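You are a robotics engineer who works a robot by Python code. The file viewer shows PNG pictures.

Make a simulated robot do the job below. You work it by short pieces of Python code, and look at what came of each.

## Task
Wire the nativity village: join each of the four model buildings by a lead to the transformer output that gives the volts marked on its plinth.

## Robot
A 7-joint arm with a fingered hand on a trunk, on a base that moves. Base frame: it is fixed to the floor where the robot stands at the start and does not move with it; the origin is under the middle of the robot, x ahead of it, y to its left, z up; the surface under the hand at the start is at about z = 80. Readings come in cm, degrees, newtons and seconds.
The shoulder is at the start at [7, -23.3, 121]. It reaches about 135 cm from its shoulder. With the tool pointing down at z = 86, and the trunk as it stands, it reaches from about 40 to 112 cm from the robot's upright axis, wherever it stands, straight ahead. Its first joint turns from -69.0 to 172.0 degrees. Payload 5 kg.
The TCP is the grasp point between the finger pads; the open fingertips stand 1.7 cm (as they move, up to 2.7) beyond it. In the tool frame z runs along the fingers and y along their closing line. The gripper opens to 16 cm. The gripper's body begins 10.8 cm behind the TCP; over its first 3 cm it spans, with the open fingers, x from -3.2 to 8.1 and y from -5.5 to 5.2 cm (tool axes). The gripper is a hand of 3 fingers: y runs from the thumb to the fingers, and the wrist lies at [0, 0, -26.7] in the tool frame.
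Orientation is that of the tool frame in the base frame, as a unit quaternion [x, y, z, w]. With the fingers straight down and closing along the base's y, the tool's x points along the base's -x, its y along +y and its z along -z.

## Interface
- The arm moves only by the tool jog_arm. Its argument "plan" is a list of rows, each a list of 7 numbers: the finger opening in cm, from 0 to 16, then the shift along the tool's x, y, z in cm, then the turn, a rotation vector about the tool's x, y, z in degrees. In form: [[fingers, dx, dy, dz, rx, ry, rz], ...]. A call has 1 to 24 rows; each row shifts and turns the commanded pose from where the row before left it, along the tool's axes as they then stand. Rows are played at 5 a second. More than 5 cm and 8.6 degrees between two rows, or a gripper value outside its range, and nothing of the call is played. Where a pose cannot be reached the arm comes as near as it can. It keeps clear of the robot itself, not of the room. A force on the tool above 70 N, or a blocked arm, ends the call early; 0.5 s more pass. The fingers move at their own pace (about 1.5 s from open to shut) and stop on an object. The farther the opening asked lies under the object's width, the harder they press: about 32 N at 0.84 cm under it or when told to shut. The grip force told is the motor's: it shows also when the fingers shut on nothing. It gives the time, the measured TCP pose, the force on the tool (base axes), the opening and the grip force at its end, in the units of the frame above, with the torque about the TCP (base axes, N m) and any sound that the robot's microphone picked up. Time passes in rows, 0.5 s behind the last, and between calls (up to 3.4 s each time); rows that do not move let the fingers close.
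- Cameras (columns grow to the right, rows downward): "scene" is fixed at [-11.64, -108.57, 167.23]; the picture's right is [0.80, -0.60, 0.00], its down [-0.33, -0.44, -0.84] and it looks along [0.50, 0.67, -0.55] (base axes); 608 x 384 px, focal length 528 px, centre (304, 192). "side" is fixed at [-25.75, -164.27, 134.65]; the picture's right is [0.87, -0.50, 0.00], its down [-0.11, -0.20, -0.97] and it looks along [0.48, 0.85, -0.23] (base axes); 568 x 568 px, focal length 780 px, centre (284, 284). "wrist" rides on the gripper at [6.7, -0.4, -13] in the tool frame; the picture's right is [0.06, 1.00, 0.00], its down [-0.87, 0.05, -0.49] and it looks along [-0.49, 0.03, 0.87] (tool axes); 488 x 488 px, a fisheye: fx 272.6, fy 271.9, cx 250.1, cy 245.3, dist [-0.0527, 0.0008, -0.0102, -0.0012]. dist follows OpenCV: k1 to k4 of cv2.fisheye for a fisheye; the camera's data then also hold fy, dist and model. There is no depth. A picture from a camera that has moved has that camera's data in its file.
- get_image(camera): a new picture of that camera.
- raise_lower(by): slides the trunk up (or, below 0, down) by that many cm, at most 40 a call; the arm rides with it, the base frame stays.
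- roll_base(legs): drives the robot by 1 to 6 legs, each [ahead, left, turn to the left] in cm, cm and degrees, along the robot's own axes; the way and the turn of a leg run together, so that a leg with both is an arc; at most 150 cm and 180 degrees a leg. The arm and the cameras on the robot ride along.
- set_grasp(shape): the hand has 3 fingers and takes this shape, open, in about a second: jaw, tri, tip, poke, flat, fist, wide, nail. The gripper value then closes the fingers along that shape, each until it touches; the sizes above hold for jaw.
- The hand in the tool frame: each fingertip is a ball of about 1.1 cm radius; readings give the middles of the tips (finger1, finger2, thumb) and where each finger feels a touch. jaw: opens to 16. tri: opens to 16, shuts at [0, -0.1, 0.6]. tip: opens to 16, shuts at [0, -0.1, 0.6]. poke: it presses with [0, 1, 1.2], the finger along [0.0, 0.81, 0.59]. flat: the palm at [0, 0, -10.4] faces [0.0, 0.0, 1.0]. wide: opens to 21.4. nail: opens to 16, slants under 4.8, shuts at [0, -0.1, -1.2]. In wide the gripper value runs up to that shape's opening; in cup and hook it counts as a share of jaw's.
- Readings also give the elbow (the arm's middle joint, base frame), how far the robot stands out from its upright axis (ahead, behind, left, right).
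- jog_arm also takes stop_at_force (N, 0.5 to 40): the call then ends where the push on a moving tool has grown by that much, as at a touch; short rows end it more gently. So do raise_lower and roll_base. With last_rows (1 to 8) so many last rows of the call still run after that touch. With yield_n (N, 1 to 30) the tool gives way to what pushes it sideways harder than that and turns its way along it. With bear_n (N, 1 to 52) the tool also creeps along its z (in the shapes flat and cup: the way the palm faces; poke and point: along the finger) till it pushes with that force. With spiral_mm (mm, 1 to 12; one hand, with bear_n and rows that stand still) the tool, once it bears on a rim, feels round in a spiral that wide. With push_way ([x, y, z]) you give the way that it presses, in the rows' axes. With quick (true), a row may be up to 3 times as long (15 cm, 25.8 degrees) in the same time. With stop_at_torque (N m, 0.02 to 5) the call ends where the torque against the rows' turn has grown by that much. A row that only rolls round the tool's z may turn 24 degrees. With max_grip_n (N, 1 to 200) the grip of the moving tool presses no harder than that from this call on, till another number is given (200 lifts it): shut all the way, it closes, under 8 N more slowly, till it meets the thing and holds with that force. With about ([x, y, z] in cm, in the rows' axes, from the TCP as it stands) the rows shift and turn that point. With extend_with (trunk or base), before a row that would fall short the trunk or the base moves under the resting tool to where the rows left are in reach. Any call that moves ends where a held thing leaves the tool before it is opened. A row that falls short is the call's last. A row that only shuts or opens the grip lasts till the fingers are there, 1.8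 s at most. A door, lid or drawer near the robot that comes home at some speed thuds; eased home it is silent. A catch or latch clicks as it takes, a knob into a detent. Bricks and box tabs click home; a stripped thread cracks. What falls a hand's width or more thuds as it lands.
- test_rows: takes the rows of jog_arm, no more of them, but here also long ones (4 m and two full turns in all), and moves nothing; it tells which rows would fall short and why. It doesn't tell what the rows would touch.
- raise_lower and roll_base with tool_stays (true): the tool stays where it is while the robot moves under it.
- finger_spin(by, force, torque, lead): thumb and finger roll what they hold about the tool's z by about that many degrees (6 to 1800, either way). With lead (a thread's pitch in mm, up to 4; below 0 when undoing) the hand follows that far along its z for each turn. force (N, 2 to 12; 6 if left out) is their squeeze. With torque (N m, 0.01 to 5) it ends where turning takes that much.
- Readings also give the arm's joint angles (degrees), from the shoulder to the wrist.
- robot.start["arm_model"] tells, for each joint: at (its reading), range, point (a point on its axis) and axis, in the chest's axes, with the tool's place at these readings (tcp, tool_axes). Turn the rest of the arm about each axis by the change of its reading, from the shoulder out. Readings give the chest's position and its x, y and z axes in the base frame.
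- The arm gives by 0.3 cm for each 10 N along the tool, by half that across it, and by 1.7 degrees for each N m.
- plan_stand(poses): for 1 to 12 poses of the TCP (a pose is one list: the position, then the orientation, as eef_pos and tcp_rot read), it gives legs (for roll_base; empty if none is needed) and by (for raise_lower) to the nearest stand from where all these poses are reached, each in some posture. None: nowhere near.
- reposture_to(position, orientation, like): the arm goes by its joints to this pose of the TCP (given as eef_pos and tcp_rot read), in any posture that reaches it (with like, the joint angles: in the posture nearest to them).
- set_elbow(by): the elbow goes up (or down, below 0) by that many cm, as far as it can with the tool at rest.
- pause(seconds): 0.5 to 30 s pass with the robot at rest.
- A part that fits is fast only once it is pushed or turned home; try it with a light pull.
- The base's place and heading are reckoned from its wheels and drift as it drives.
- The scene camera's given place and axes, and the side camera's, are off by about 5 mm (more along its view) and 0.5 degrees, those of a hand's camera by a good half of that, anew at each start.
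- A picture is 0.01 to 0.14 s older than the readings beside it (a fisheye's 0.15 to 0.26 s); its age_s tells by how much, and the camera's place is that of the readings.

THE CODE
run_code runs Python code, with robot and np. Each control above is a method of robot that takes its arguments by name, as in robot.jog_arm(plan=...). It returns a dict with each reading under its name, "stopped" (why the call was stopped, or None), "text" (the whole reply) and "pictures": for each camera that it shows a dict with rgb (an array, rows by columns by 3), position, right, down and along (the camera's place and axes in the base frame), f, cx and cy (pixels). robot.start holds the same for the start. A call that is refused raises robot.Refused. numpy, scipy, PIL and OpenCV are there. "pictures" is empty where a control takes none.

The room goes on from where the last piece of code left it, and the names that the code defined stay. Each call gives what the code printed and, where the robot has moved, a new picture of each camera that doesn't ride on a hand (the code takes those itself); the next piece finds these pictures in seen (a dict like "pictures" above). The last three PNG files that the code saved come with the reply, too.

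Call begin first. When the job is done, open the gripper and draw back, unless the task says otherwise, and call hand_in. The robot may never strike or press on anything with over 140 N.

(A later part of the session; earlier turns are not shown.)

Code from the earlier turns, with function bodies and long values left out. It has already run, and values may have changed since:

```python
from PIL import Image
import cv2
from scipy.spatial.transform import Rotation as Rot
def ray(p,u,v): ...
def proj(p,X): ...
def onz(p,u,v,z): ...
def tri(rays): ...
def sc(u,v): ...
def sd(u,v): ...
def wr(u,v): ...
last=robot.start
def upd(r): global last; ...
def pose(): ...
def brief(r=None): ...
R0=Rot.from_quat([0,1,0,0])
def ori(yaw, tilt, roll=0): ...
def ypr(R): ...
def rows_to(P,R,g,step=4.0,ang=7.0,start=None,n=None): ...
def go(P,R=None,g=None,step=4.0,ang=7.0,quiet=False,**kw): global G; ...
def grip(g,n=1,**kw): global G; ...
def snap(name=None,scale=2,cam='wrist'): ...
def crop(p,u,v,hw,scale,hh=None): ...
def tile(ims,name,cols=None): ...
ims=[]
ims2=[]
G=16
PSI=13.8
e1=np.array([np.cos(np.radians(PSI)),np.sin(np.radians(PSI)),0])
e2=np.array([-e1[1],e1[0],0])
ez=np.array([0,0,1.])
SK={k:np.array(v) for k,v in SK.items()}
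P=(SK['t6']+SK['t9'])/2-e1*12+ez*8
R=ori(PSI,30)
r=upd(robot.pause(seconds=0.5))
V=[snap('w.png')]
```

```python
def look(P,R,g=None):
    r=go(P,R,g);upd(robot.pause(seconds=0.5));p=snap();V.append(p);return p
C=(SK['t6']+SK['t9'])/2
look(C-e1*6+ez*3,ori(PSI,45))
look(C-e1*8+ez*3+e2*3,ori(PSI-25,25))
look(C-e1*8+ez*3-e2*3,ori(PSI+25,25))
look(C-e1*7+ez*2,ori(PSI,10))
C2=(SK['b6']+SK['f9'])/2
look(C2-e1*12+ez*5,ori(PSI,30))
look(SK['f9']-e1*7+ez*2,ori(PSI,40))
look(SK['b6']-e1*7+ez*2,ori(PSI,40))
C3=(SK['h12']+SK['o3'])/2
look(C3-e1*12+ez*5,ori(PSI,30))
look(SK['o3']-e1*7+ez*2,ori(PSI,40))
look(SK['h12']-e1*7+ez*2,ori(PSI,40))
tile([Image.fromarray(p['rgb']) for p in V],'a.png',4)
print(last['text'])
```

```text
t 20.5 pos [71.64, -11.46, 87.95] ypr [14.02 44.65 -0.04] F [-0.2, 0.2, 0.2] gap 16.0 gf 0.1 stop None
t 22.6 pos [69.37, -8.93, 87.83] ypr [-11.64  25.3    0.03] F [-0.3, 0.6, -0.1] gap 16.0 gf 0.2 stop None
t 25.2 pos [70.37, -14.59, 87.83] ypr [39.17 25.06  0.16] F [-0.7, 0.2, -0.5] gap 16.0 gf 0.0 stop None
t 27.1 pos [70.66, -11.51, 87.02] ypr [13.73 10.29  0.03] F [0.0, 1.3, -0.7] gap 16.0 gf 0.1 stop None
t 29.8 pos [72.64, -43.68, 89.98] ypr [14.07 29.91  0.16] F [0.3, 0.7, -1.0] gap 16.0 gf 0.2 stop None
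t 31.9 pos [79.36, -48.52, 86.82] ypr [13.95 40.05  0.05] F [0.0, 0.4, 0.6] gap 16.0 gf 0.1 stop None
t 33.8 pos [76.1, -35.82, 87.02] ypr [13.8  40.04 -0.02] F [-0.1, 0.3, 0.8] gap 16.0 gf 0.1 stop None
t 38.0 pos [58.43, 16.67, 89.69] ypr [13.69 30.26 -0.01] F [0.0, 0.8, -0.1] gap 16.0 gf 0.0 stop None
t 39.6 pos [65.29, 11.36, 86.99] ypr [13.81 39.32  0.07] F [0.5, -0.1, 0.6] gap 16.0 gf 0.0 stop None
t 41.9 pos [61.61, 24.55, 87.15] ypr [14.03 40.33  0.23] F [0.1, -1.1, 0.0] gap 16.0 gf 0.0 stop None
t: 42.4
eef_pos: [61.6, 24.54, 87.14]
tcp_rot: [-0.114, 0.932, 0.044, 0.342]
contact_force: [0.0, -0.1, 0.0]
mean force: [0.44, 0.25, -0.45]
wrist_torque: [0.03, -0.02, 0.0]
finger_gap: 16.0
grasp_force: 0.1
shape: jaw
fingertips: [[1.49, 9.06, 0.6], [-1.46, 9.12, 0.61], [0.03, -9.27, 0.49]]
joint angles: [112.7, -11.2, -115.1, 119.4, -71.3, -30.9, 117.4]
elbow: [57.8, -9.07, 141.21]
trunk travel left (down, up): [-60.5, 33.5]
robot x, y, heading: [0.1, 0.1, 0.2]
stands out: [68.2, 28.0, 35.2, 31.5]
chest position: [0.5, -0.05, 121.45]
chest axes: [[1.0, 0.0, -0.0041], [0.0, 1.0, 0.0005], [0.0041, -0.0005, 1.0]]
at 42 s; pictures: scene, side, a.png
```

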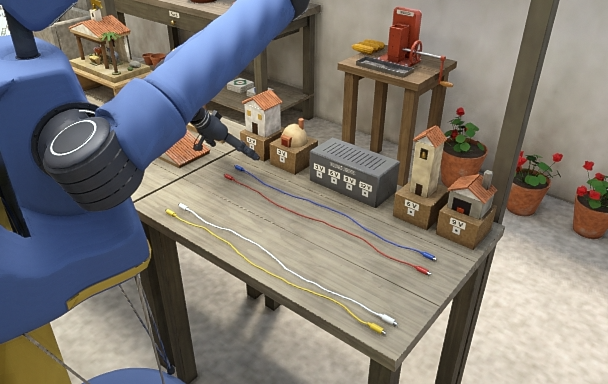

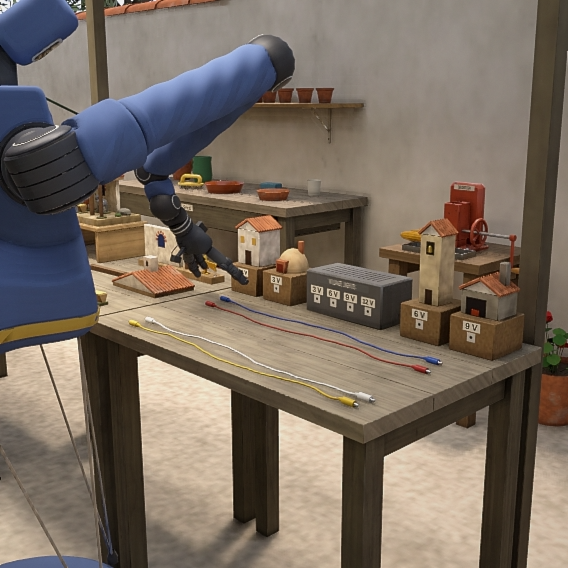

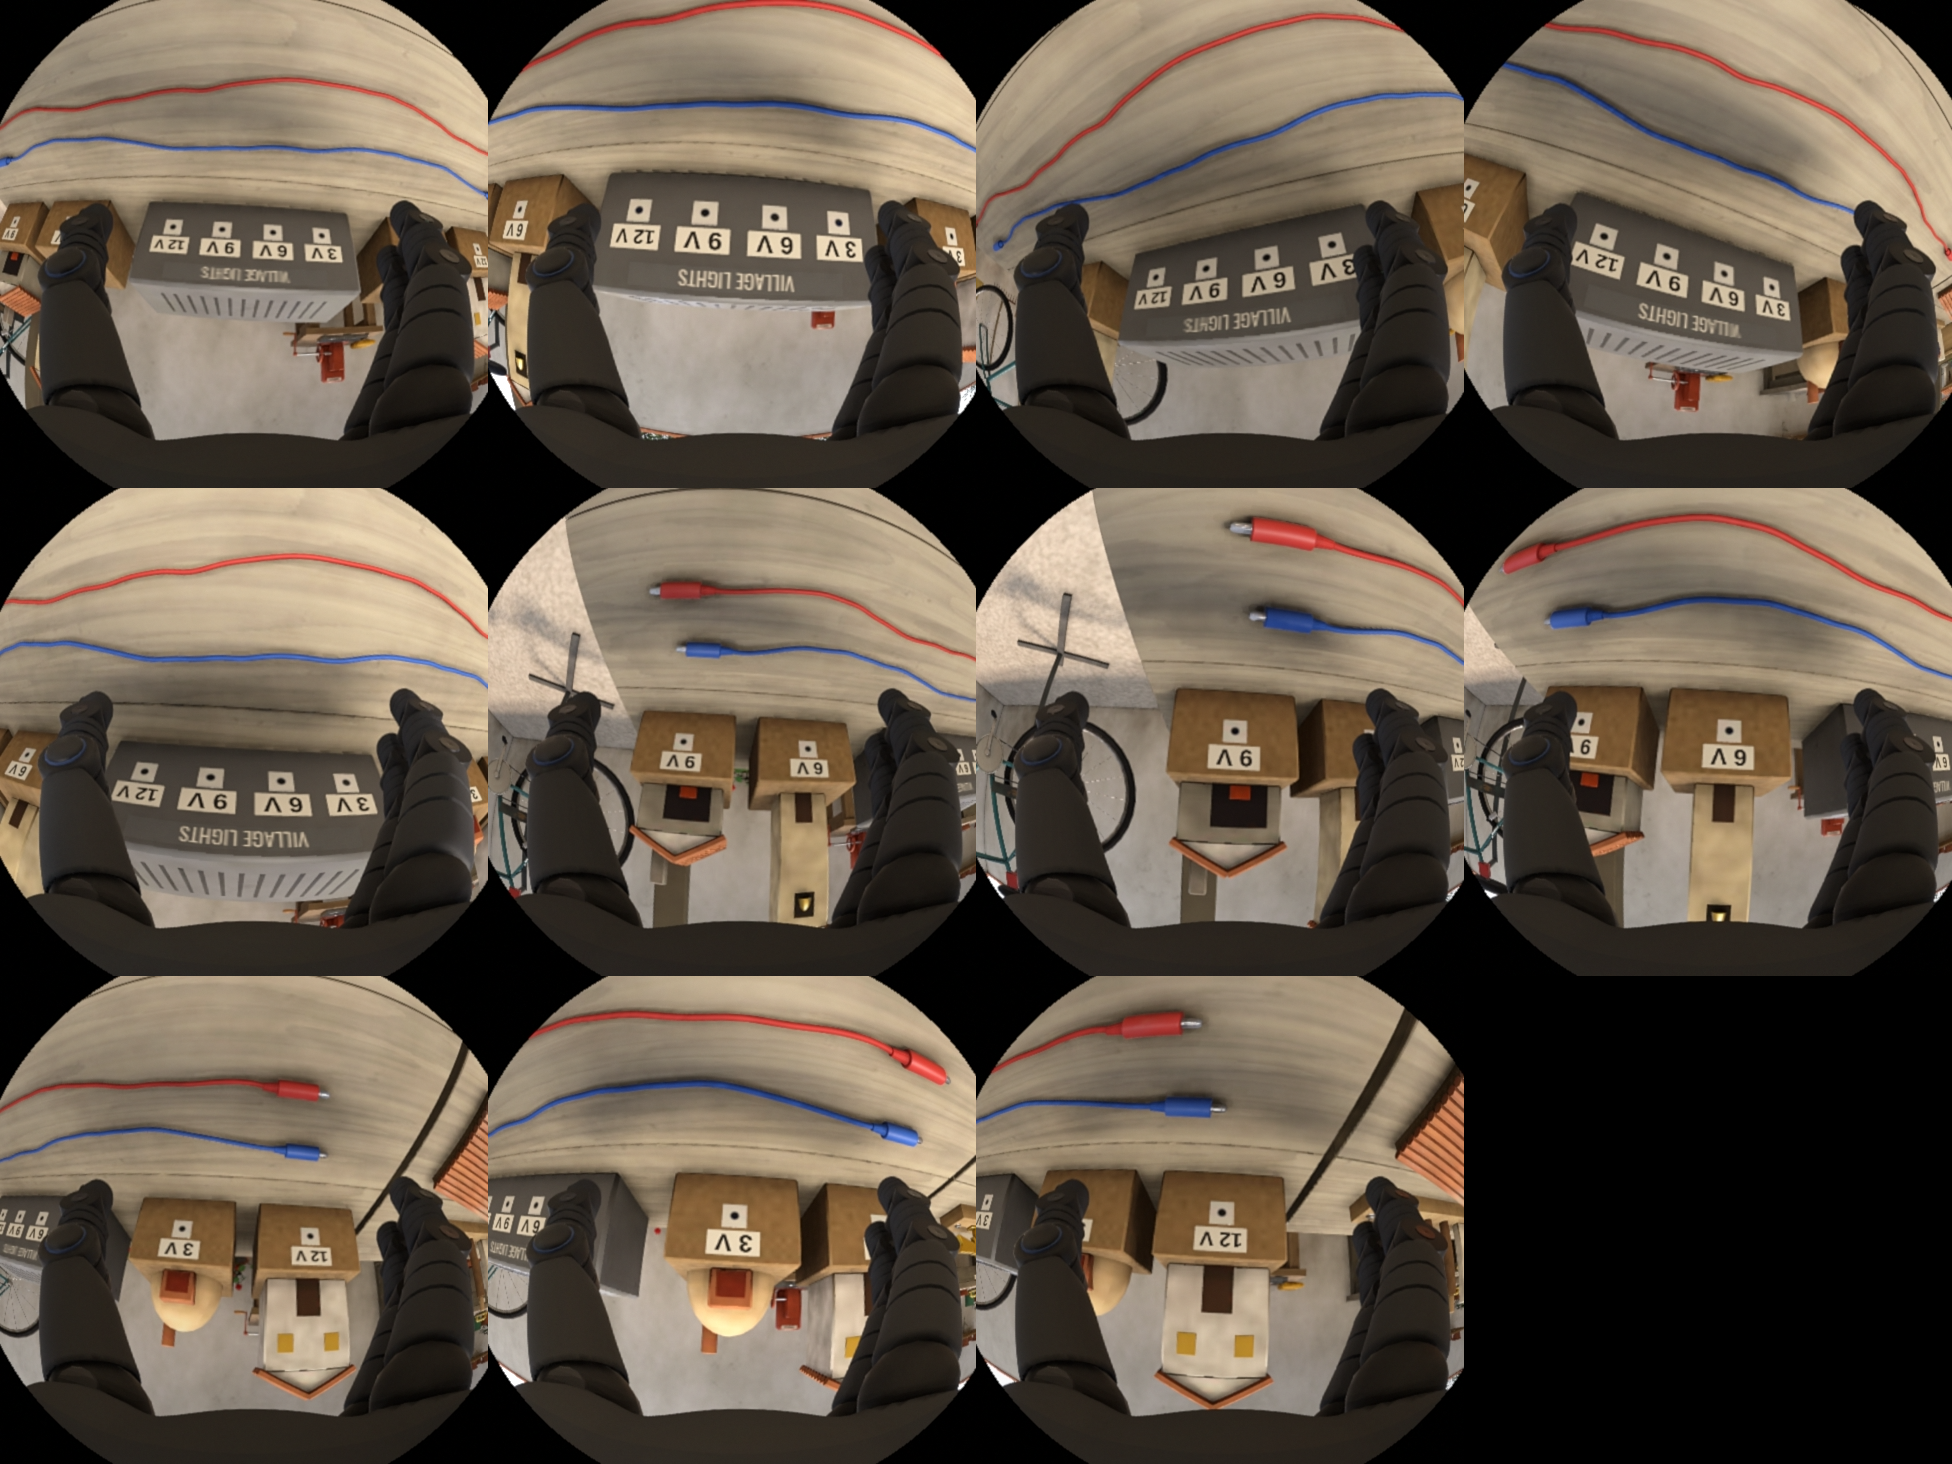

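```python
from scipy import ndimage as ndi
from scipy.optimize import least_squares
def hole(p,uv,rad=9):
    g=p['rgb'].astype(float).mean(2)
    s=ndi.gaussian_filter(g,1.2)
    # dark spot with bright ring
    yy,xx=np.mgrid[-9:10,-9:10];rr=np.hypot(xx,yy*1.1)
    u0,v0=int(round(uv[0])),int(round(uv[1]))
    if not(20<u0<468 and 20<v0<468): return None
    best=None
    for v in range(v0-rad,v0+rad+1):
        for u in range(u0-rad,u0+rad+1):
            w=s[v-9:v+10,u-9:u+10]
            sc_=np.percentile(w[(rr>5)&(rr<7)],25)-s[v,u]
            if best is None or sc_>best[0]: best=(sc_,u,v)
    c,u,v=best
    if c<60: return None
    uu,vv=float(u),float(v)
    w=g[v-9:v+10,u-9:u+10]
    for it in range(3):
        r2=np.hypot(xx-(uu-u),yy-(vv-v))
        hi=np.median(w[(r2>5)&(r2<7)]);lo=s[v,u]
        wt=np.clip((hi*0.8+lo*0.2-w),0,None)*(r2<5.5)
        uu=u+(wt*xx).sum()/wt.sum();vv=v+(wt*yy).sum()/wt.sum()
    return np.array([uu,vv])
obs=[];ims=[]
for i,p in enumerate(V):
    for k,X in SK.items():
        uv=proj(p,X)
        if np.hypot(uv[0]-250,uv[1]-245)>200: continue
        h=hole(p,uv)
        if h is not None:
            obs.append((i,k,h));print(i,k,h,h-uv)
            im=np.array(crop(p,h[0],h[1],16,6));c=((h-np.round(h)+16.5)*6).astype(int)
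            cv2.drawMarker(im,tuple(map(int,c)),(255,0,0),cv2.MARKER_CROSS,10);cv2.putText(im,f'{i}{k}',(2,14),0,.5,(0,255,0));ims.append(Image.fromarray(im))
tile(ims,'a.png',8)
```

```text
0 t3 [321.29 235.23] [ 0.2  -3.57]
0 t6 [272.55 231.98] [ 1.14 -3.69]
0 t9 [221.72 228.94] [ 2.59 -3.7 ]
0 t12 [172.57 226.43] [ 3.15 -3.63]
1 t3 [350.27 222.31] [-0.99 -7.15]
1 t6 [286.35 216.8 ] [ 0.31 -7.44]
1 t9 [216.64 212.32] [ 2.5  -7.72]
1 t12 [150.69 209.59] [ 3.5  -7.45]
2 t3 [355.49 244.16] [ 4.02 -4.35]
2 t6 [290.07 257.1 ] [ 5.44 -4.64]
2 t9 [229.65 268.17] [ 6.87 -4.78]
2 t12 [179.42 276.85] [ 6.42 -4.43]
3 t3 [307.46 286.89] [-2.08 -3.09]
3 t6 [259.83 273.26] [-1.3  -3.22]
3 t9 [202.41 255.97] [ 0.08 -3.06]
3 t12 [139.66 235.94] [ 1.49 -2.76]
4 t3 [345.77 294.1 ] [-2.01 -0.19]
4 t6 [280.76 292.77] [-0.22 -0.33]
4 t9 [210.15 288.89] [ 2.28 -0.11]
4 t12 [144.18 283.09] [3.55 0.03]
5 b6 [319.5  260.44] [10.99  1.28]
5 f9 [195.09 253.25] [10.72 -0.88]
6 f9 [258.64 242.64] [11.54 -3.4 ]
8 h12 [309.87 259.66] [-1.61 -4.87]
8 o3 [181.75 252.33] [ 1.02 -5.04]
9 o3 [246.2  239.25] [-1.67 -8.36]
10 h12 [245.46 236.17] [ 1.52 -8.36]
at 42 s; pictures: a.png
```

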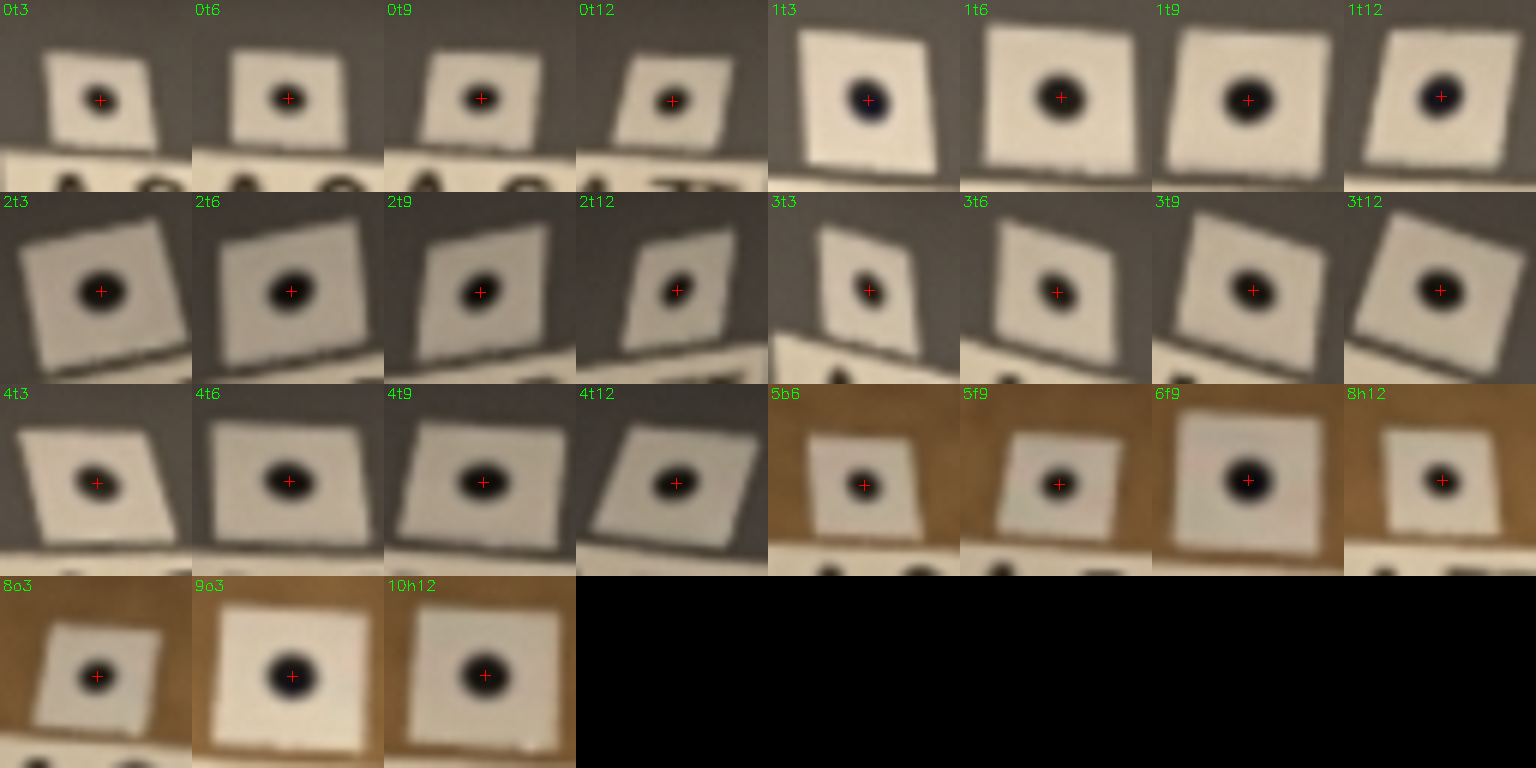

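```python
obs.append((7,'b6',hole(V[7],[265,243])))
def fix(p,c=None):
    c=CAL if c is None else c
    q=dict(p);M=np.array([p['right'],p['down'],p['along']]).T
    U,_,Vt=np.linalg.svd(M);M=U@Vt
    q['position']=p['position']+M@c[:3]
    M2=M@Rot.from_rotvec(np.radians(c[3:6])).as_matrix()
    q['right'],q['down'],q['along']=M2.T
    return q
keys=list(SK)
def res(x):
    c=x[:6];X=x[6:30].reshape(-1,3);D=x[30:].reshape(-1,6)
    out=[]
    for i,k,h in obs: out+=list((proj(fix(V[i],c+D[i]),X[keys.index(k)])-h)/0.2)
    return np.r_[out,c[:3]/0.3,c[3:]/0.3,(D[:,:3]/0.03).ravel(),(D[:,3:]/0.08).ravel()]
x0=np.r_[np.zeros(6),np.array([SK[k] for k in keys]).ravel(),np.zeros(6*len(V))]
s=least_squares(res,x0);CAL=s.x[:6]
cov=np.linalg.inv(s.jac.T@s.jac);sig=np.sqrt(np.diag(cov))
print(CAL,sig[:6],s.cost)
print(s.fun[:2*len(obs)]*0.2)
print(s.x[30:].reshape(-1,6))
for i,k in enumerate(keys):
    SK[k]=s.x[6+3*i:9+3*i];print(k,SK[k],sig[6+3*i:9+3*i],SK[k]@e1,SK[k]@e2)
d=SK['t3']-SK['t12'];print(np.degrees(np.arctan2(-d[0],d[1])))
tile([crop(V[6],300,45,60,8,30),crop(V[6],310,132,60,8,30),crop(V[10],180,50,60,8,30),crop(V[10],210,130,60,8,30)],'a.png',2)
```

```text
[ 0.11 -0.01  0.52 -0.19 -0.16  0.03] [0.14 0.09 0.12 0.15 0.19 0.2 ] 10.244191682584336
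[ 0.05  0.02  0.04  0.02 -0.04  0.03 -0.07  0.01  0.02 -0.02  0.1   0.02  0.04  0.03 -0.06  0.01 -0.08 -0.01 -0.06 -0.   -0.02  0.03  0.08  0.01
 -0.08 -0.02 -0.09 -0.01 -0.04 -0.04  0.04  0.01  0.08  0.03 -0.01 -0.02  0.06 -0.04  0.01 -0.04 -0.   -0.01 -0.01  0.01  0.01 -0.01 -0.   -0.
 -0.01  0.01  0.01 -0.01  0.    0.    0.    0.01]
[[-0.    0.02 -0.01 -0.07 -0.01 -0.  ]
 [ 0.03  0.01 -0.01 -0.03  0.08 -0.  ]
 [-0.02  0.01  0.01 -0.02 -0.06 -0.01]
 [-0.04 -0.02  0.01  0.05 -0.13  0.02]
 [ 0.04 -0.02  0.    0.06  0.11  0.  ]
 [-0.    0.   -0.   -0.   -0.01 -0.  ]
 [ 0.   -0.   -0.    0.01  0.   -0.  ]
 [ 0.    0.   -0.   -0.    0.    0.  ]
 [-0.    0.   -0.   -0.01 -0.01 -0.  ]
 [ 0.   -0.   -0.    0.01  0.    0.  ]
 [ 0.    0.    0.   -0.    0.   -0.  ]]
h12 [70.06 26.75 83.72] [0.28 0.15 0.16] 74.41615498318332 9.268026865270999
o3 [73.01 13.29 83.83] [0.29 0.12 0.16] 74.07474990732022 -4.509060491693142
t3 [76.21 -1.33 84.14] [0.09 0.11 0.12] 73.69288275082587 -19.474233376140972
t6 [77.56 -6.75 84.1 ] [0.08 0.11 0.11] 73.70594567910739 -25.05958439393896
t9 [ 78.89 -12.19  84.07] [0.08 0.11 0.11] 73.7059034490901 -30.65457063462869
t12 [ 80.24 -17.63  84.03] [0.09 0.11 0.12] 73.71319504487141 -36.26258243207596
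b6 [ 84.51 -32.08  83.77] [0.29 0.17 0.16] 74.41556741287243 -51.3161541463142
f9 [ 86.87 -45.52  84.17] [0.27 0.12 0.15] 73.50549706179088 -64.93249344019988
13.869322370488868
at 42 s; pictures: a.png
```

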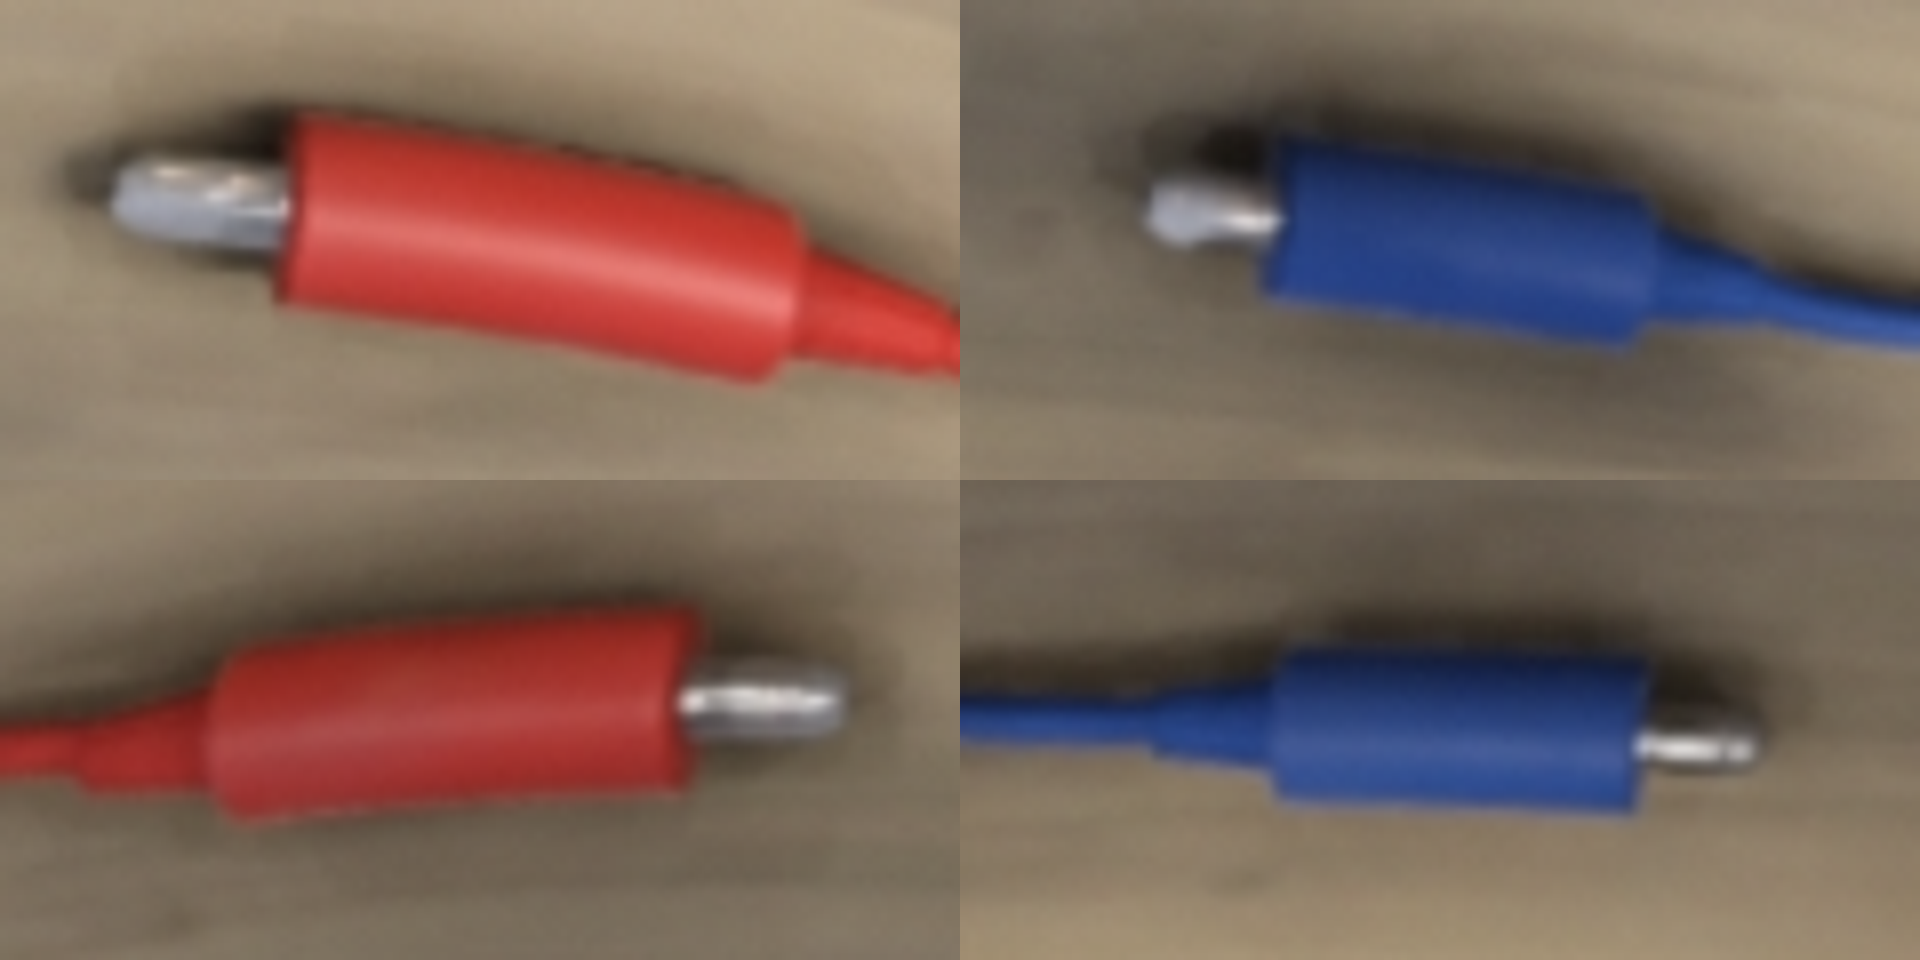

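```python
def cpx(u0,v0,hw,hh,sc,x,y): return (u0-hw+(x+.5)/sc-.5, v0-hh+(y+.5)/sc-.5)
for z in [80.6,80.7,80.9]:
  print('z',z)
  for nm,p,u0,v0,pts_ in [('redR',V[6],300,45,[(110,195),(290,208),(785,295),(520,138),(500,330)]),('blueR',V[6],310,132,[(183,210),(310,215),(690,275),(505,158),(490,317)]),
     ('redL',V[10],180,50,[(850,218),(690,220),(225,258),(450,140),(460,320)]),('blueL',V[10],210,130,[(805,265),(682,255),(315,245),(500,170),(497,325)])]:
    Q=[onz(fix(p),*cpx(u0,v0,60,30,8,*q),z) for q in pts_]
    o=fix(p)['position'];d1=(Q[3]-o)/np.linalg.norm(Q[3]-o);d2=(Q[4]-o)/np.linalg.norm(Q[4]-o)
    print(nm,Q[0],Q[1],Q[2],'pin',np.linalg.norm(Q[0]-Q[1]),'barrel',np.linalg.norm(Q[1]-Q[2]),'dia',np.linalg.norm(d1-d2)*np.linalg.norm((Q[1]+Q[2])/2-o))
print(tri([ray(fix(V[10]),*cpx(210,130,60,30,8,805,265)),ray(fix(V[8]),326,179),ray(fix(V[9]),434,165)]))
print(tri([ray(fix(V[6]),*cpx(310,132,60,30,8,183,210)),ray(fix(V[5]),189,161),ray(fix(V[7]),80,134)]))
```

```text
z 80.6
redR [ 71.97 -50.67  80.6 ] [ 71.73 -49.71  80.6 ] [ 71.08 -46.91  80.6 ] pin 0.9918098390182538 barrel 2.869798018654618 dia 1.3082703802545277
blueR [ 77.5  -47.82  80.6 ] [ 77.2  -46.93  80.6 ] [ 76.58 -44.    80.6 ] pin 0.9369907222362541 barrel 2.996439710908059 dia 1.2635583235367145
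redL [55.19 21.46 80.6 ] [55.41 20.55 80.6 ] [56.05 17.71 80.6 ] pin 0.9387259801158849 barrel 2.915146640006283 dia 1.287351795931677
blueL [60.94 24.35 80.6 ] [61.12 23.41 80.6 ] [61.75 20.6  80.6 ] pin 0.9511034607856788 barrel 2.88068966655996 dia 1.261587129351567
z 80.7
redR [ 71.93 -50.68  80.7 ] [ 71.69 -49.73  80.7 ] [ 71.05 -46.95  80.7 ] pin 0.9833072976145028 barrel 2.8451959472553905 dia 1.2970549005952325
blueR [ 77.41 -47.85  80.7 ] [ 77.11 -46.97  80.7 ] [ 76.5  -44.06  80.7 ] pin 0.9289581316152432 barrel 2.9707519714810746 dia 1.2527261493242303
redL [55.14 21.46 80.7 ] [55.36 20.56 80.7 ] [55.99 17.74 80.7 ] pin 0.9308552367511959 barrel 2.890704607336536 dia 1.2765580011284192
blueL [60.84 24.32 80.7 ] [61.02 23.39 80.7 ] [61.64 20.61 80.7 ] pin 0.9431289384951678 barrel 2.856536538214654 dia 1.2510093582685777
z 80.9
redR [ 71.84 -50.7   80.9 ] [ 71.6  -49.76  80.9 ] [ 70.97 -47.04  80.9 ] pin 0.9663022148070213 barrel 2.795991804456927 dia 1.2746239412766254
blueR [ 77.22 -47.92  80.9 ] [ 76.94 -47.06  80.9 ] [ 76.33 -44.2   80.9 ] pin 0.9128929503731898 barrel 2.9193764926271326 dia 1.2310618008992342
redL [55.04 21.46 80.9 ] [55.25 20.57 80.9 ] [55.88 17.8  80.9 ] pin 0.9151137500218126 barrel 2.841820541997048 dia 1.2549704115219196
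blueL [60.64 24.27 80.9 ] [60.82 23.36 80.9 ] [61.43 20.62 80.9 ] pin 0.9271798939141519 barrel 2.8082302815240445 dia 1.2298538161025936
(array([61.03, 24.27, 80.59]), array([0.1 , 0.17, 0.07]))
(array([ 77.36, -47.85,  80.66]), array([0.06, 0.02, 0.07]))
at 42 s; pictures: none, as the robot has not moved
```

```python
P0,Ra=pose()
go(P0-e1*6+ez*10,ori(PSI,15),8)
def test(wps,g=None):
    rows=[];st=pose()
    for P,R in wps:
        rows+=rows_to(P,R,G,step=25,ang=30,start=st);st=(np.array(P,float),R)
    t=robot.test_rows(plan=rows)['text'];print(len(rows),t)
test([([66,-20,97],ori(-30,0)),([76.6,-44.3,90],ori(-76.5,0)),([76.6,-44.3,81],ori(-76.5,0)),([72,-25,88],ori(PSI,0)),(SK['t12']-e1*3,ori(PSI,0))])
test([([61.7,20.8,90],ori(103,0)),([61.7,20.8,81],ori(103,0)),([61.7,20.8,88],ori(PSI,0)),(SK['h12']-e1*3,ori(PSI,0))])
```

```text
t 43.7 pos [55.81, 23.23, 97.27] ypr [13.98 15.48 -0.28] F [0.2, -0.6, -0.4] gap 9.89 gf 0.1 stop None
10 every row is in reach
fingertips at the last pose, as now bent (base frame): [[74.4, -13.7, 83.2], [77.4, -13.0, 83.2], [78.6, -24.6, 83.3]]
9 every row is in reach
fingertips at the last pose, as now bent (base frame): [[64.4, 30.7, 82.9], [67.3, 31.4, 82.8], [68.5, 20.0, 83.0]]
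at 44 s; pictures: scene, side
```

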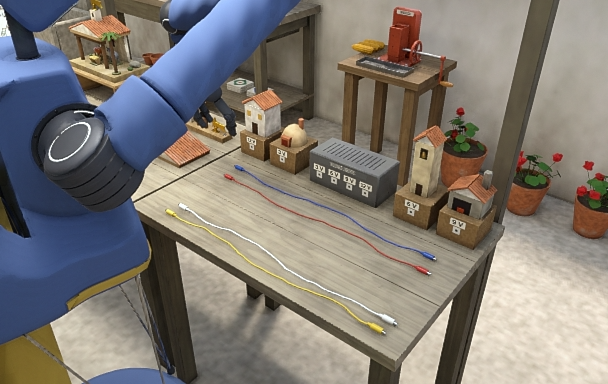

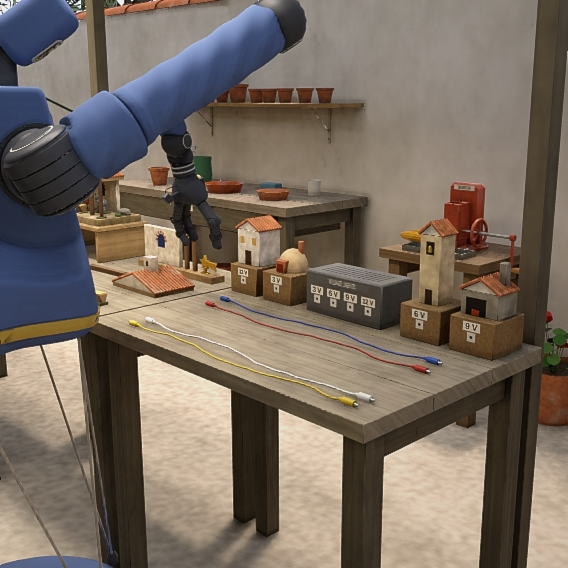

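```python
upd(robot.set_grasp(shape='nail'));grip(3.5,2)
go([62,-15,97],ori(-30,0))
go([73,-43,92],ori(-76.5,0))
go([76.6,-44.3,86],ori(-76.5,0))
upd(robot.pause(seconds=0.5));print(last['text'])
p=snap('w.png')
```

```text
t 50.5 pos [62.18, -15.12, 96.85] ypr [-30.13  -0.27  -0.31] F [0.7, 0.8, -0.4] gap 3.51 gf 0.0 stop None
t 52.6 pos [72.74, -42.88, 92.36] ypr [-76.44  -0.11  -0.23] F [0.5, 0.1, 0.9] gap 3.51 gf 0.2 stop None
t 54.1 pos [76.67, -44.3, 86.07] ypr [-76.51   0.27   0.21] F [-0.7, -0.4, -1.4] gap 3.51 gf 0.1 stop None
t: 54.6
eef_pos: [76.67, -44.31, 86.05]
tcp_rot: [0.619, 0.785, 0.0, 0.003]
contact_force: [-0.9, 0.6, -0.1]
mean force: [0.32, 0.43, 0.12]
wrist_torque: [-0.02, 0.01, 0.03]
finger_gap: 3.51
grasp_force: 0.1
shape: nail
fingertips: [[1.53, 2.81, -1.11], [-1.46, 2.7, -1.21], [-0.04, -2.99, -1.36]]
joint angles: [116.4, 51.6, -128.1, 99.6, -70.8, 12.3, 121.3]
elbow: [41.39, -65.43, 135.08]
trunk travel left (down, up): [-60.0, 34.0]
robot x, y, heading: [0.1, 0.1, 0.2]
stands out: [86.0, 28.0, 28.0, 76.2]
chest position: [0.45, -0.58, 120.87]
chest axes: [[1.0, 0.0, -0.0043], [0.0, 1.0, 0.0051], [0.0043, -0.0051, 1.0]]
at 55 s; pictures: scene, side, w.png
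```

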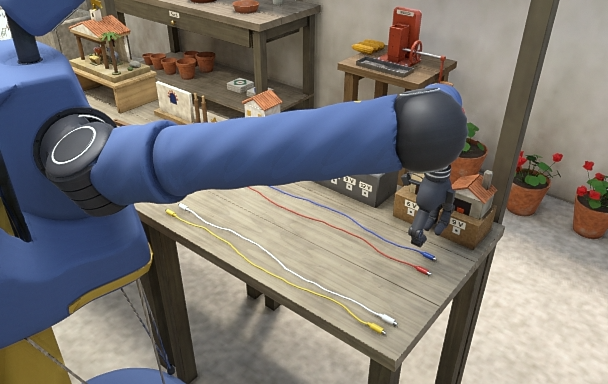

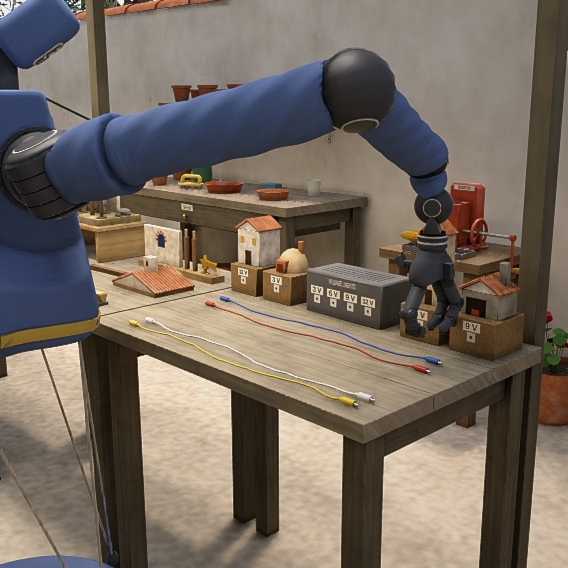

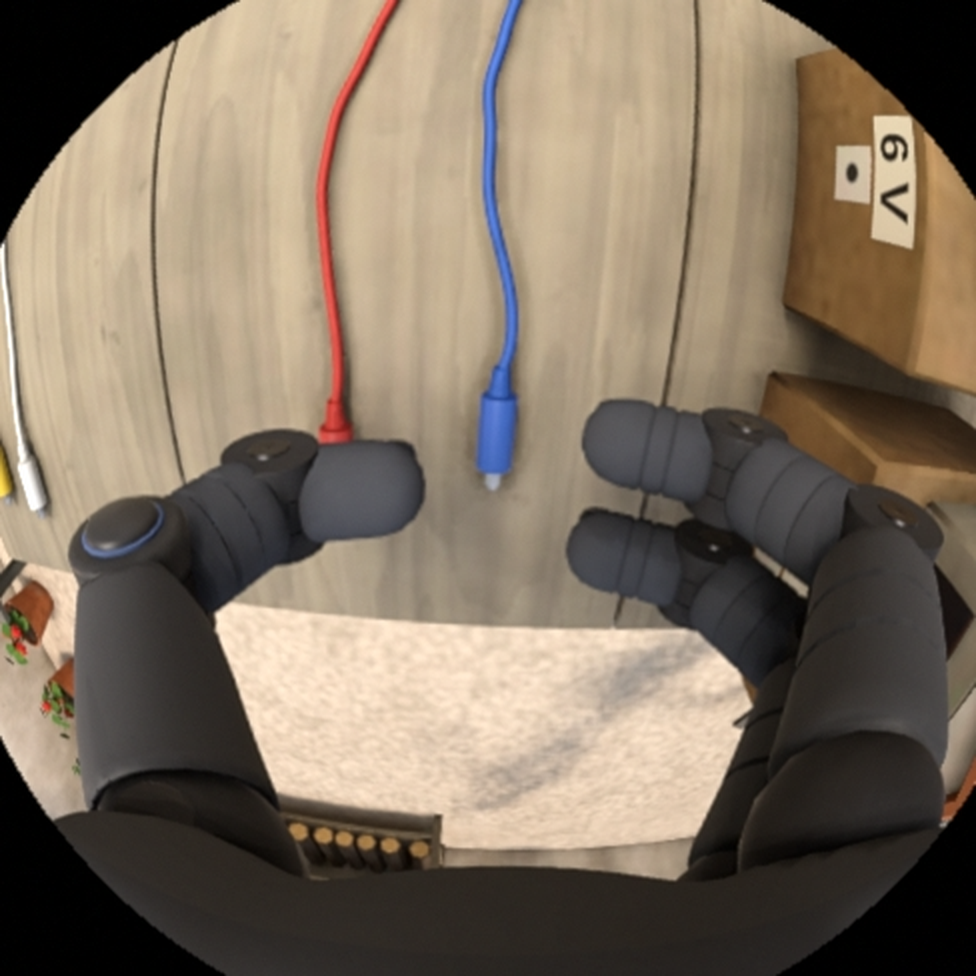

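```python
pA=p
crop(p,250,240,100,8,70).save('a.png')
q=snap(cam='side');crop(q,432,310,50,10,60).save('b.png')
```

```text
at 55 s; pictures: a.png, b.png
```

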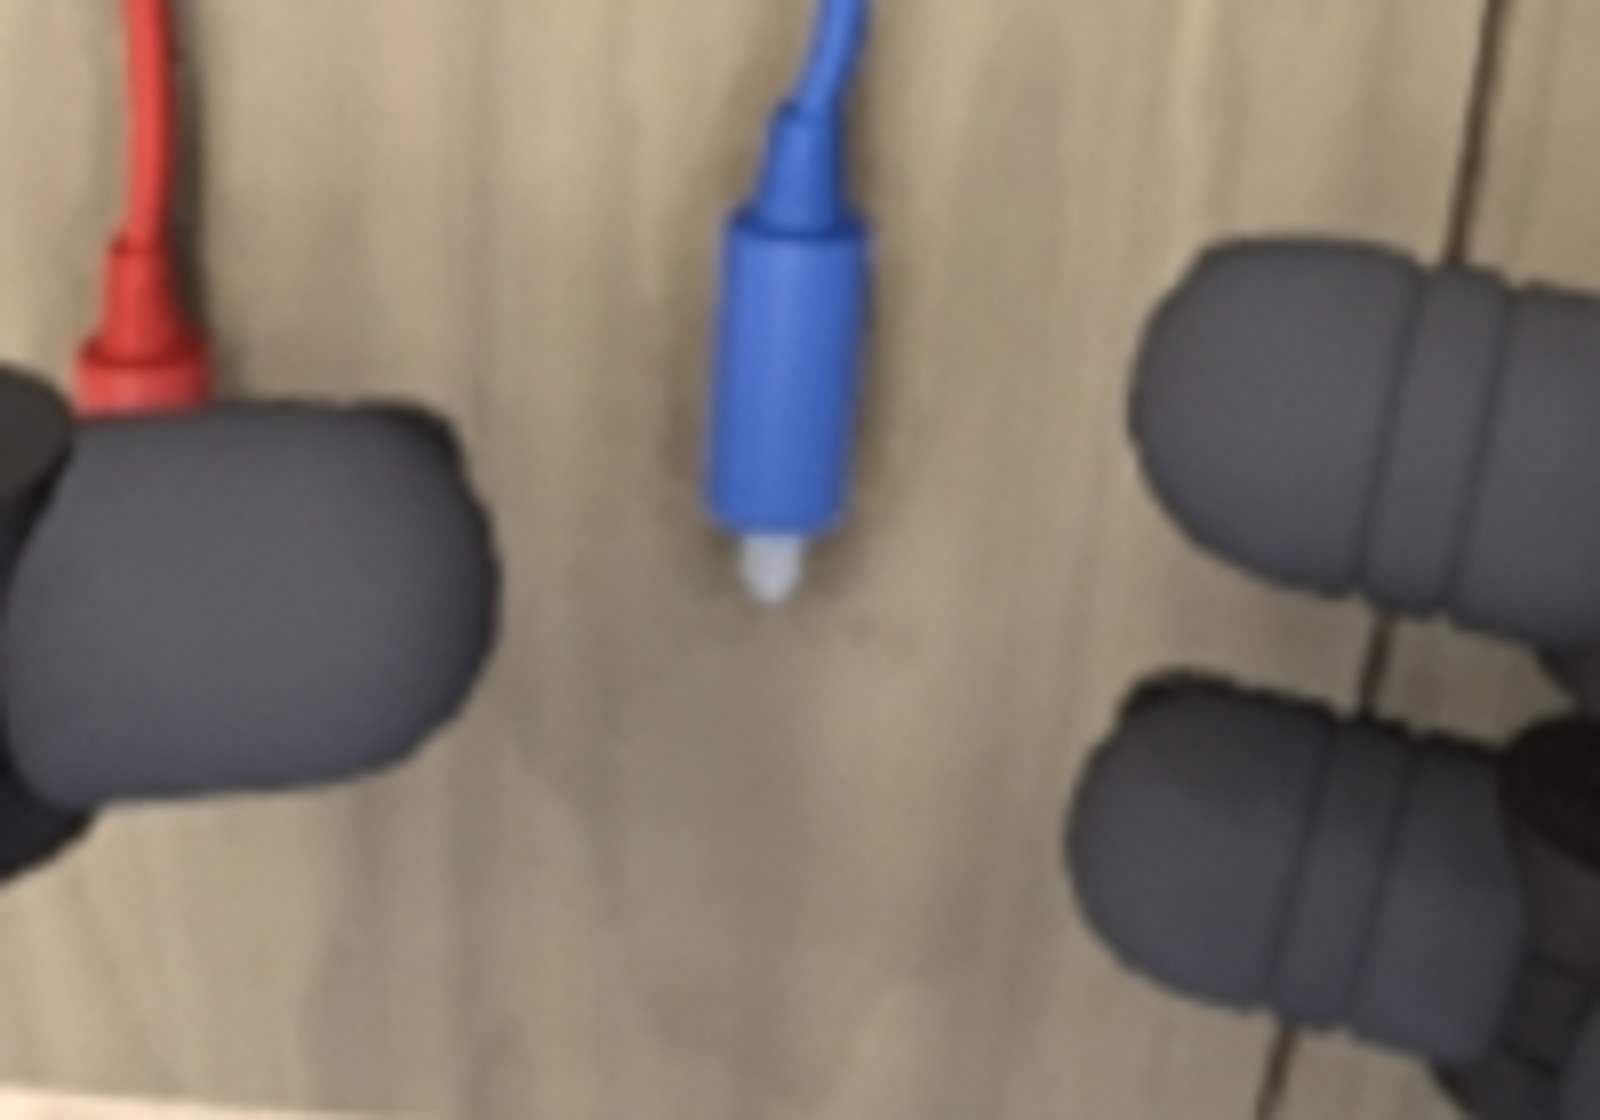

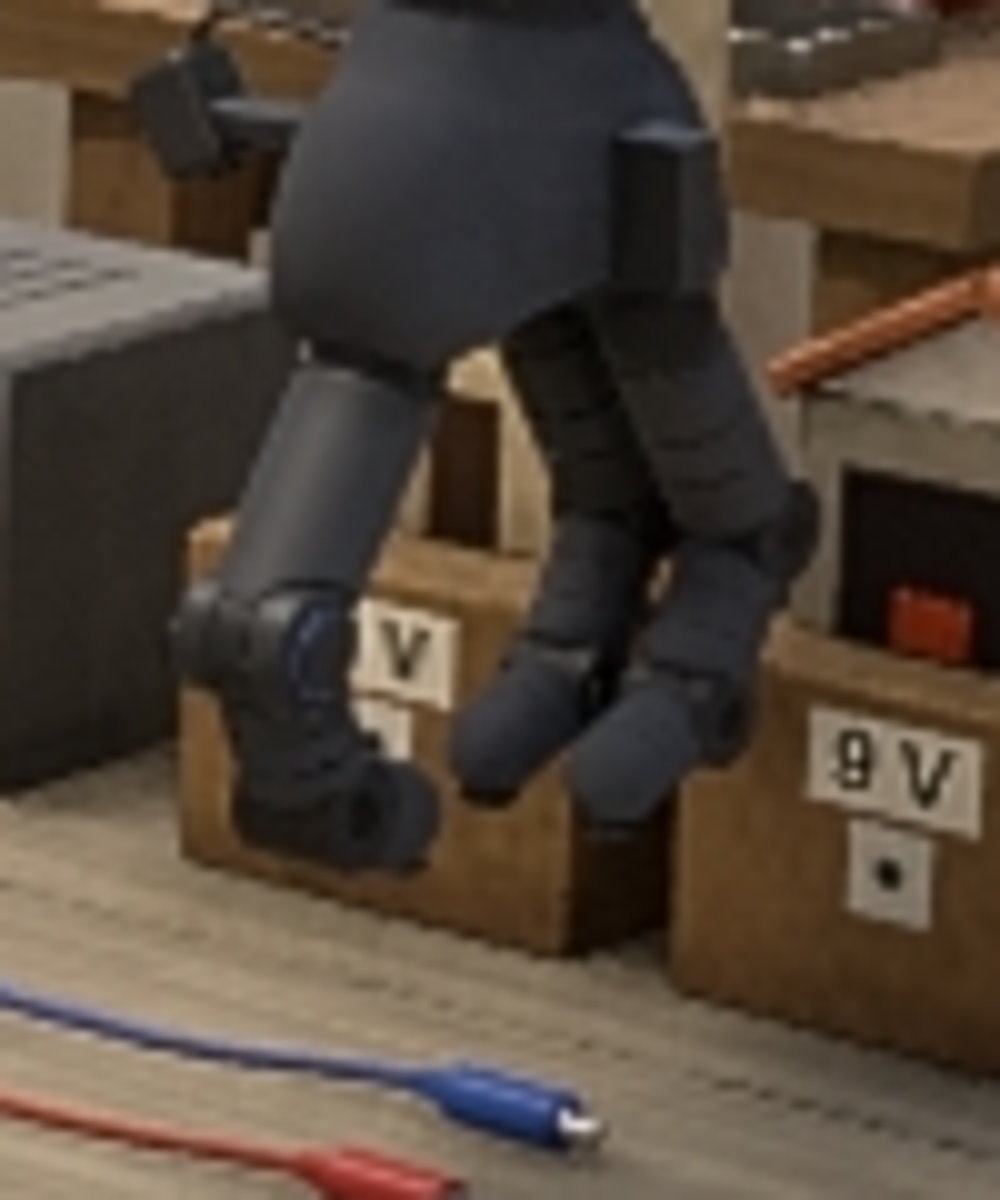

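```python
from scipy.spatial import ConvexHull
LB,RB,LP,RP=2.9,0.65,0.95,0.275
def dirv(yaw,pitch=0):
    y,t=np.radians([yaw,pitch]);return np.array([np.cos(y)*np.cos(t),np.sin(y)*np.cos(t),np.sin(t)])
def projN(p,X):
    d=np.atleast_2d(X)-p['position']
    x,y,z=d@p['right'],d@p['down'],d@p['along']
    if p.get('model')!='fisheye': return np.c_[p['cx']+p['f']*x/z,p['cy']+p['f']*y/z]
    rr=np.maximum(np.hypot(x,y),1e-9);th=np.arctan2(rr,z);k=p['dist']
    td=th*(1+k[0]*th**2+k[1]*th**4+k[2]*th**6+k[3]*th**8)
    return np.c_[p['cx']+p['f']*td*x/rr,p['cy']+p['fy']*td*y/rr]
def circ(c,a,r,n=24):
    u=np.cross(a,[0.01,0.02,1]);u/=np.linalg.norm(u);v=np.cross(a,u);t=np.linspace(0,2*np.pi,n,endpoint=False)
    return c+r*(np.outer(np.cos(t),u)+np.outer(np.sin(t),v))
def sdpoly(P,Q):
    eq=ConvexHull(P).equations
    return (Q@eq[:,:2].T+eq[:,2]).max(1)
def plugparts(F,a,lb=None,rb=None):
    lb=lb or LB;rb=rb or RB
    return [np.r_[circ(F,a,rb),circ(F-a*lb,a,rb)],np.r_[circ(F-a*lb,a,0.4),circ(F-a*(lb+1.0),a,0.28)],np.r_[circ(F,a,RP),circ(F+a*(LP-0.2),a,RP),circ(F+a*LP,a,0.12)]]
def cmask(p,col):
    I=p['rgb'].astype(float);R_,G_,B_=I[...,0],I[...,1],I[...,2];s=I.sum(2)+30
    if col=='blue': return np.clip(((B_-R_)/s+0.03)/0.22,0,1)
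    if col=='red': return np.clip(((R_-G_)/s-0.06)/0.22,0,1)
    if col=='yellow': return np.clip((((R_+G_)/2-B_)/s-0.12)/0.18,0,1)
    if col=='white': return np.clip(((B_-R_)/s+0.06)/0.05,0,1)*np.clip((s-280)/80,0,1)
def fitplug(ps,col,F,yaw,z=None,free=False):
    qs=[fix(p) for p in ps];Ms=[cmask(p,col) for p in ps]
    x=np.array([*F,yaw,LB,RB],float)
    if z is not None: x[2]=z
    x00=x.copy()
    for blur,marg in [(3,12),(1.2,6),(0.6,4)]:
        data=[]
        for q,M in zip(qs,Ms):
            a=dirv(x[3]);pp=projN(q,plugparts(x[:3],a)[0]);lo=np.maximum(pp.min(0)-marg,0).astype(int);hi=np.minimum(pp.max(0)+marg,487).astype(int)
            yy,xx=np.mgrid[lo[1]:hi[1]+1,lo[0]:hi[0]+1];Q=np.c_[xx.ravel(),yy.ravel()]
            Q=Q[sdpoly(pp,Q)<marg]
            Mb=ndi.gaussian_filter(M,blur) if blur>1 else M
            data.append((q,Q,Mb[Q[:,1],Q[:,0]]))
        def f(x):
            o=[]
            for q,Q,m in data:
                pr=plugparts(x[:3],dirv(x[3]),x[4],x[5]);d=np.minimum(sdpoly(projN(q,pr[0]),Q),sdpoly(projN(q,pr[1]),Q))
                o.append(1/(1+np.exp(np.clip(d/(blur*0.65),-30,30)))-m)
            return np.r_[np.concatenate(o),(x[2]-x00[2])*(1e3 if z is not None else 0.1),(x[4]-LB)*(1 if free else 50),(x[5]-RB)*(1 if free else 20)]
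        x=least_squares(f,x,x_scale=[.1,.1,.1,2,.1,.05],diff_step=1e-5).x
    return x
def overlay(p,F,a,hw=50,sc=8,pts=()):
    q=fix(p);c=projN(q,F-a*1.2)[0];u,v=int(round(c[0])),int(round(c[1]))
    im=np.array(crop(p,u,v,hw,sc))
    T=lambda P:((P-[u-hw,v-hw]+.5)*sc-.5).round().astype(np.int32)
    for part in plugparts(F,a):
        P=projN(q,part);cv2.polylines(im,[T(P[ConvexHull(P).vertices])],True,(0,255,0),1)
    for X in pts: cv2.drawMarker(im,tuple(map(int,T(projN(q,X))[0])),(255,0,255),cv2.MARKER_CROSS,12)
    return Image.fromarray(im)
x=fitplug([pA,V[5],V[6]],'blue',[77.2,-46.93,80.65],-77,free=True);print(x)
tile([overlay(p_,x[:3],dirv(x[3]),40,6) for p_ in [pA,V[5],V[6]]],'a.png')
print(fitplug([pA],'blue',x[:3],x[3],z=80.65,free=True))
print(fitplug([V[8],V[9],V[10]],'blue',[61.12,23.41,80.6],103,free=True))
print(fitplug([V[8],V[9],V[10]],'red',[55.4,20.55,80.6],103,free=True))
print(fitplug([V[5],V[6],V[7]],'red',[71.7,-49.7,80.6],-77,free=True))
```

```text
[ 77.25 -46.95  80.56 -77.41   2.82   0.65]
[ 77.27 -47.    80.65 -77.73   2.8    0.65]
[ 61.26  23.42  80.5  102.41   2.8    0.64]
[ 55.42  20.45  80.57 102.85   2.75   0.67]
[ 71.67 -49.73  80.62 -77.1    2.78   0.66]
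at 55 s; pictures: a.png
```

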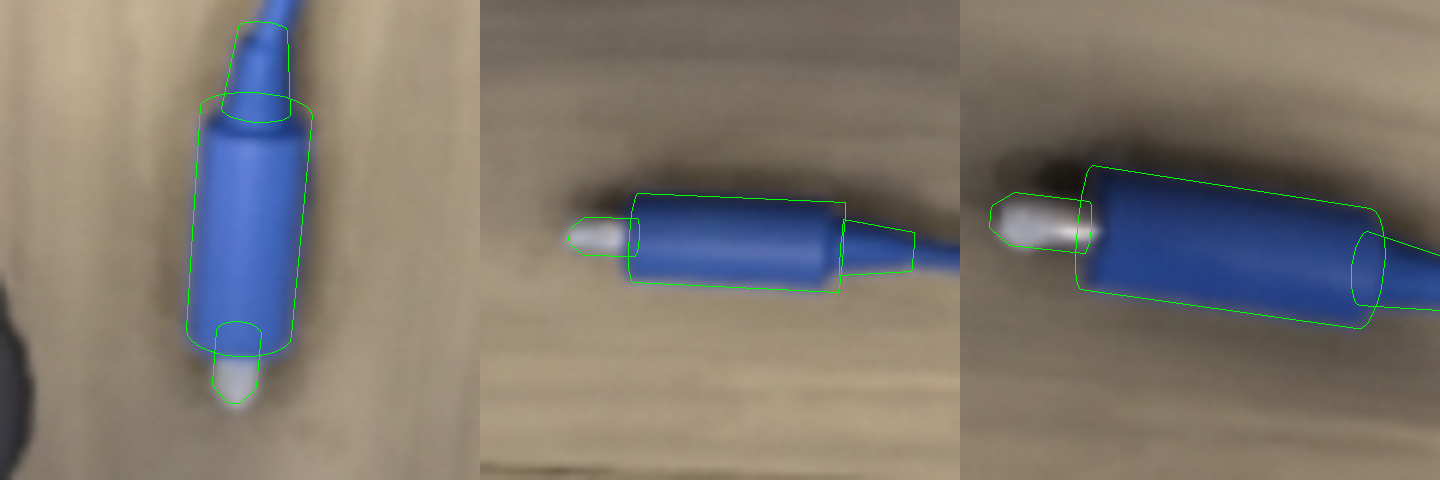

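```python
LB,RB=2.75,0.62
def fine(P,R,tol=0.04,n=3,**kw):
    for i in range(n):
        p0,r0=pose()
        if np.linalg.norm(p0-P)<tol and np.degrees((r0.inv()*R).magnitude())<0.35: break
        r=go(P,R,quiet=True,**kw)
        if r['stopped']: break
    brief()
def rel(d,g=None,n=1,**kw):
    global G
    if g is not None: G=g
    dt=pose()[1].inv().apply(np.array(d,float))/n
    return upd(robot.jog_arm(plan=[[G,*map(float,dt),0,0,0]]*n,**kw))
F=np.array([77.27,-46.98,80.6]);yaw=-77.6
a=dirv(yaw);R=ori(yaw+5,0)
P=F-a*2.55
grip(2.4)
P[2]=82.5;go(P,R);fine(P,R)
p=snap();x=fitplug([p],'blue',F,yaw,z=80.6);print(x)
overlay(p,x[:3],dirv(x[3]),70,7).save('a.png')
```

```text
t 56.8 pos [76.71, -44.58, 82.34] ypr [-73.01   0.16  -0.02] F [0.3, 0.0, 0.0] gap 2.39 gf 0.0 stop None
t 58.2 pos [76.66, -44.67, 82.33] ypr [-72.43   0.16  -0.02] F [1.0, -0.3, 1.2] gap 2.39 gf 0.1 stop None
[ 77.3  -47.02  80.6  -78.06   2.75   0.66]
at 58 s; pictures: scene, side, a.png
```

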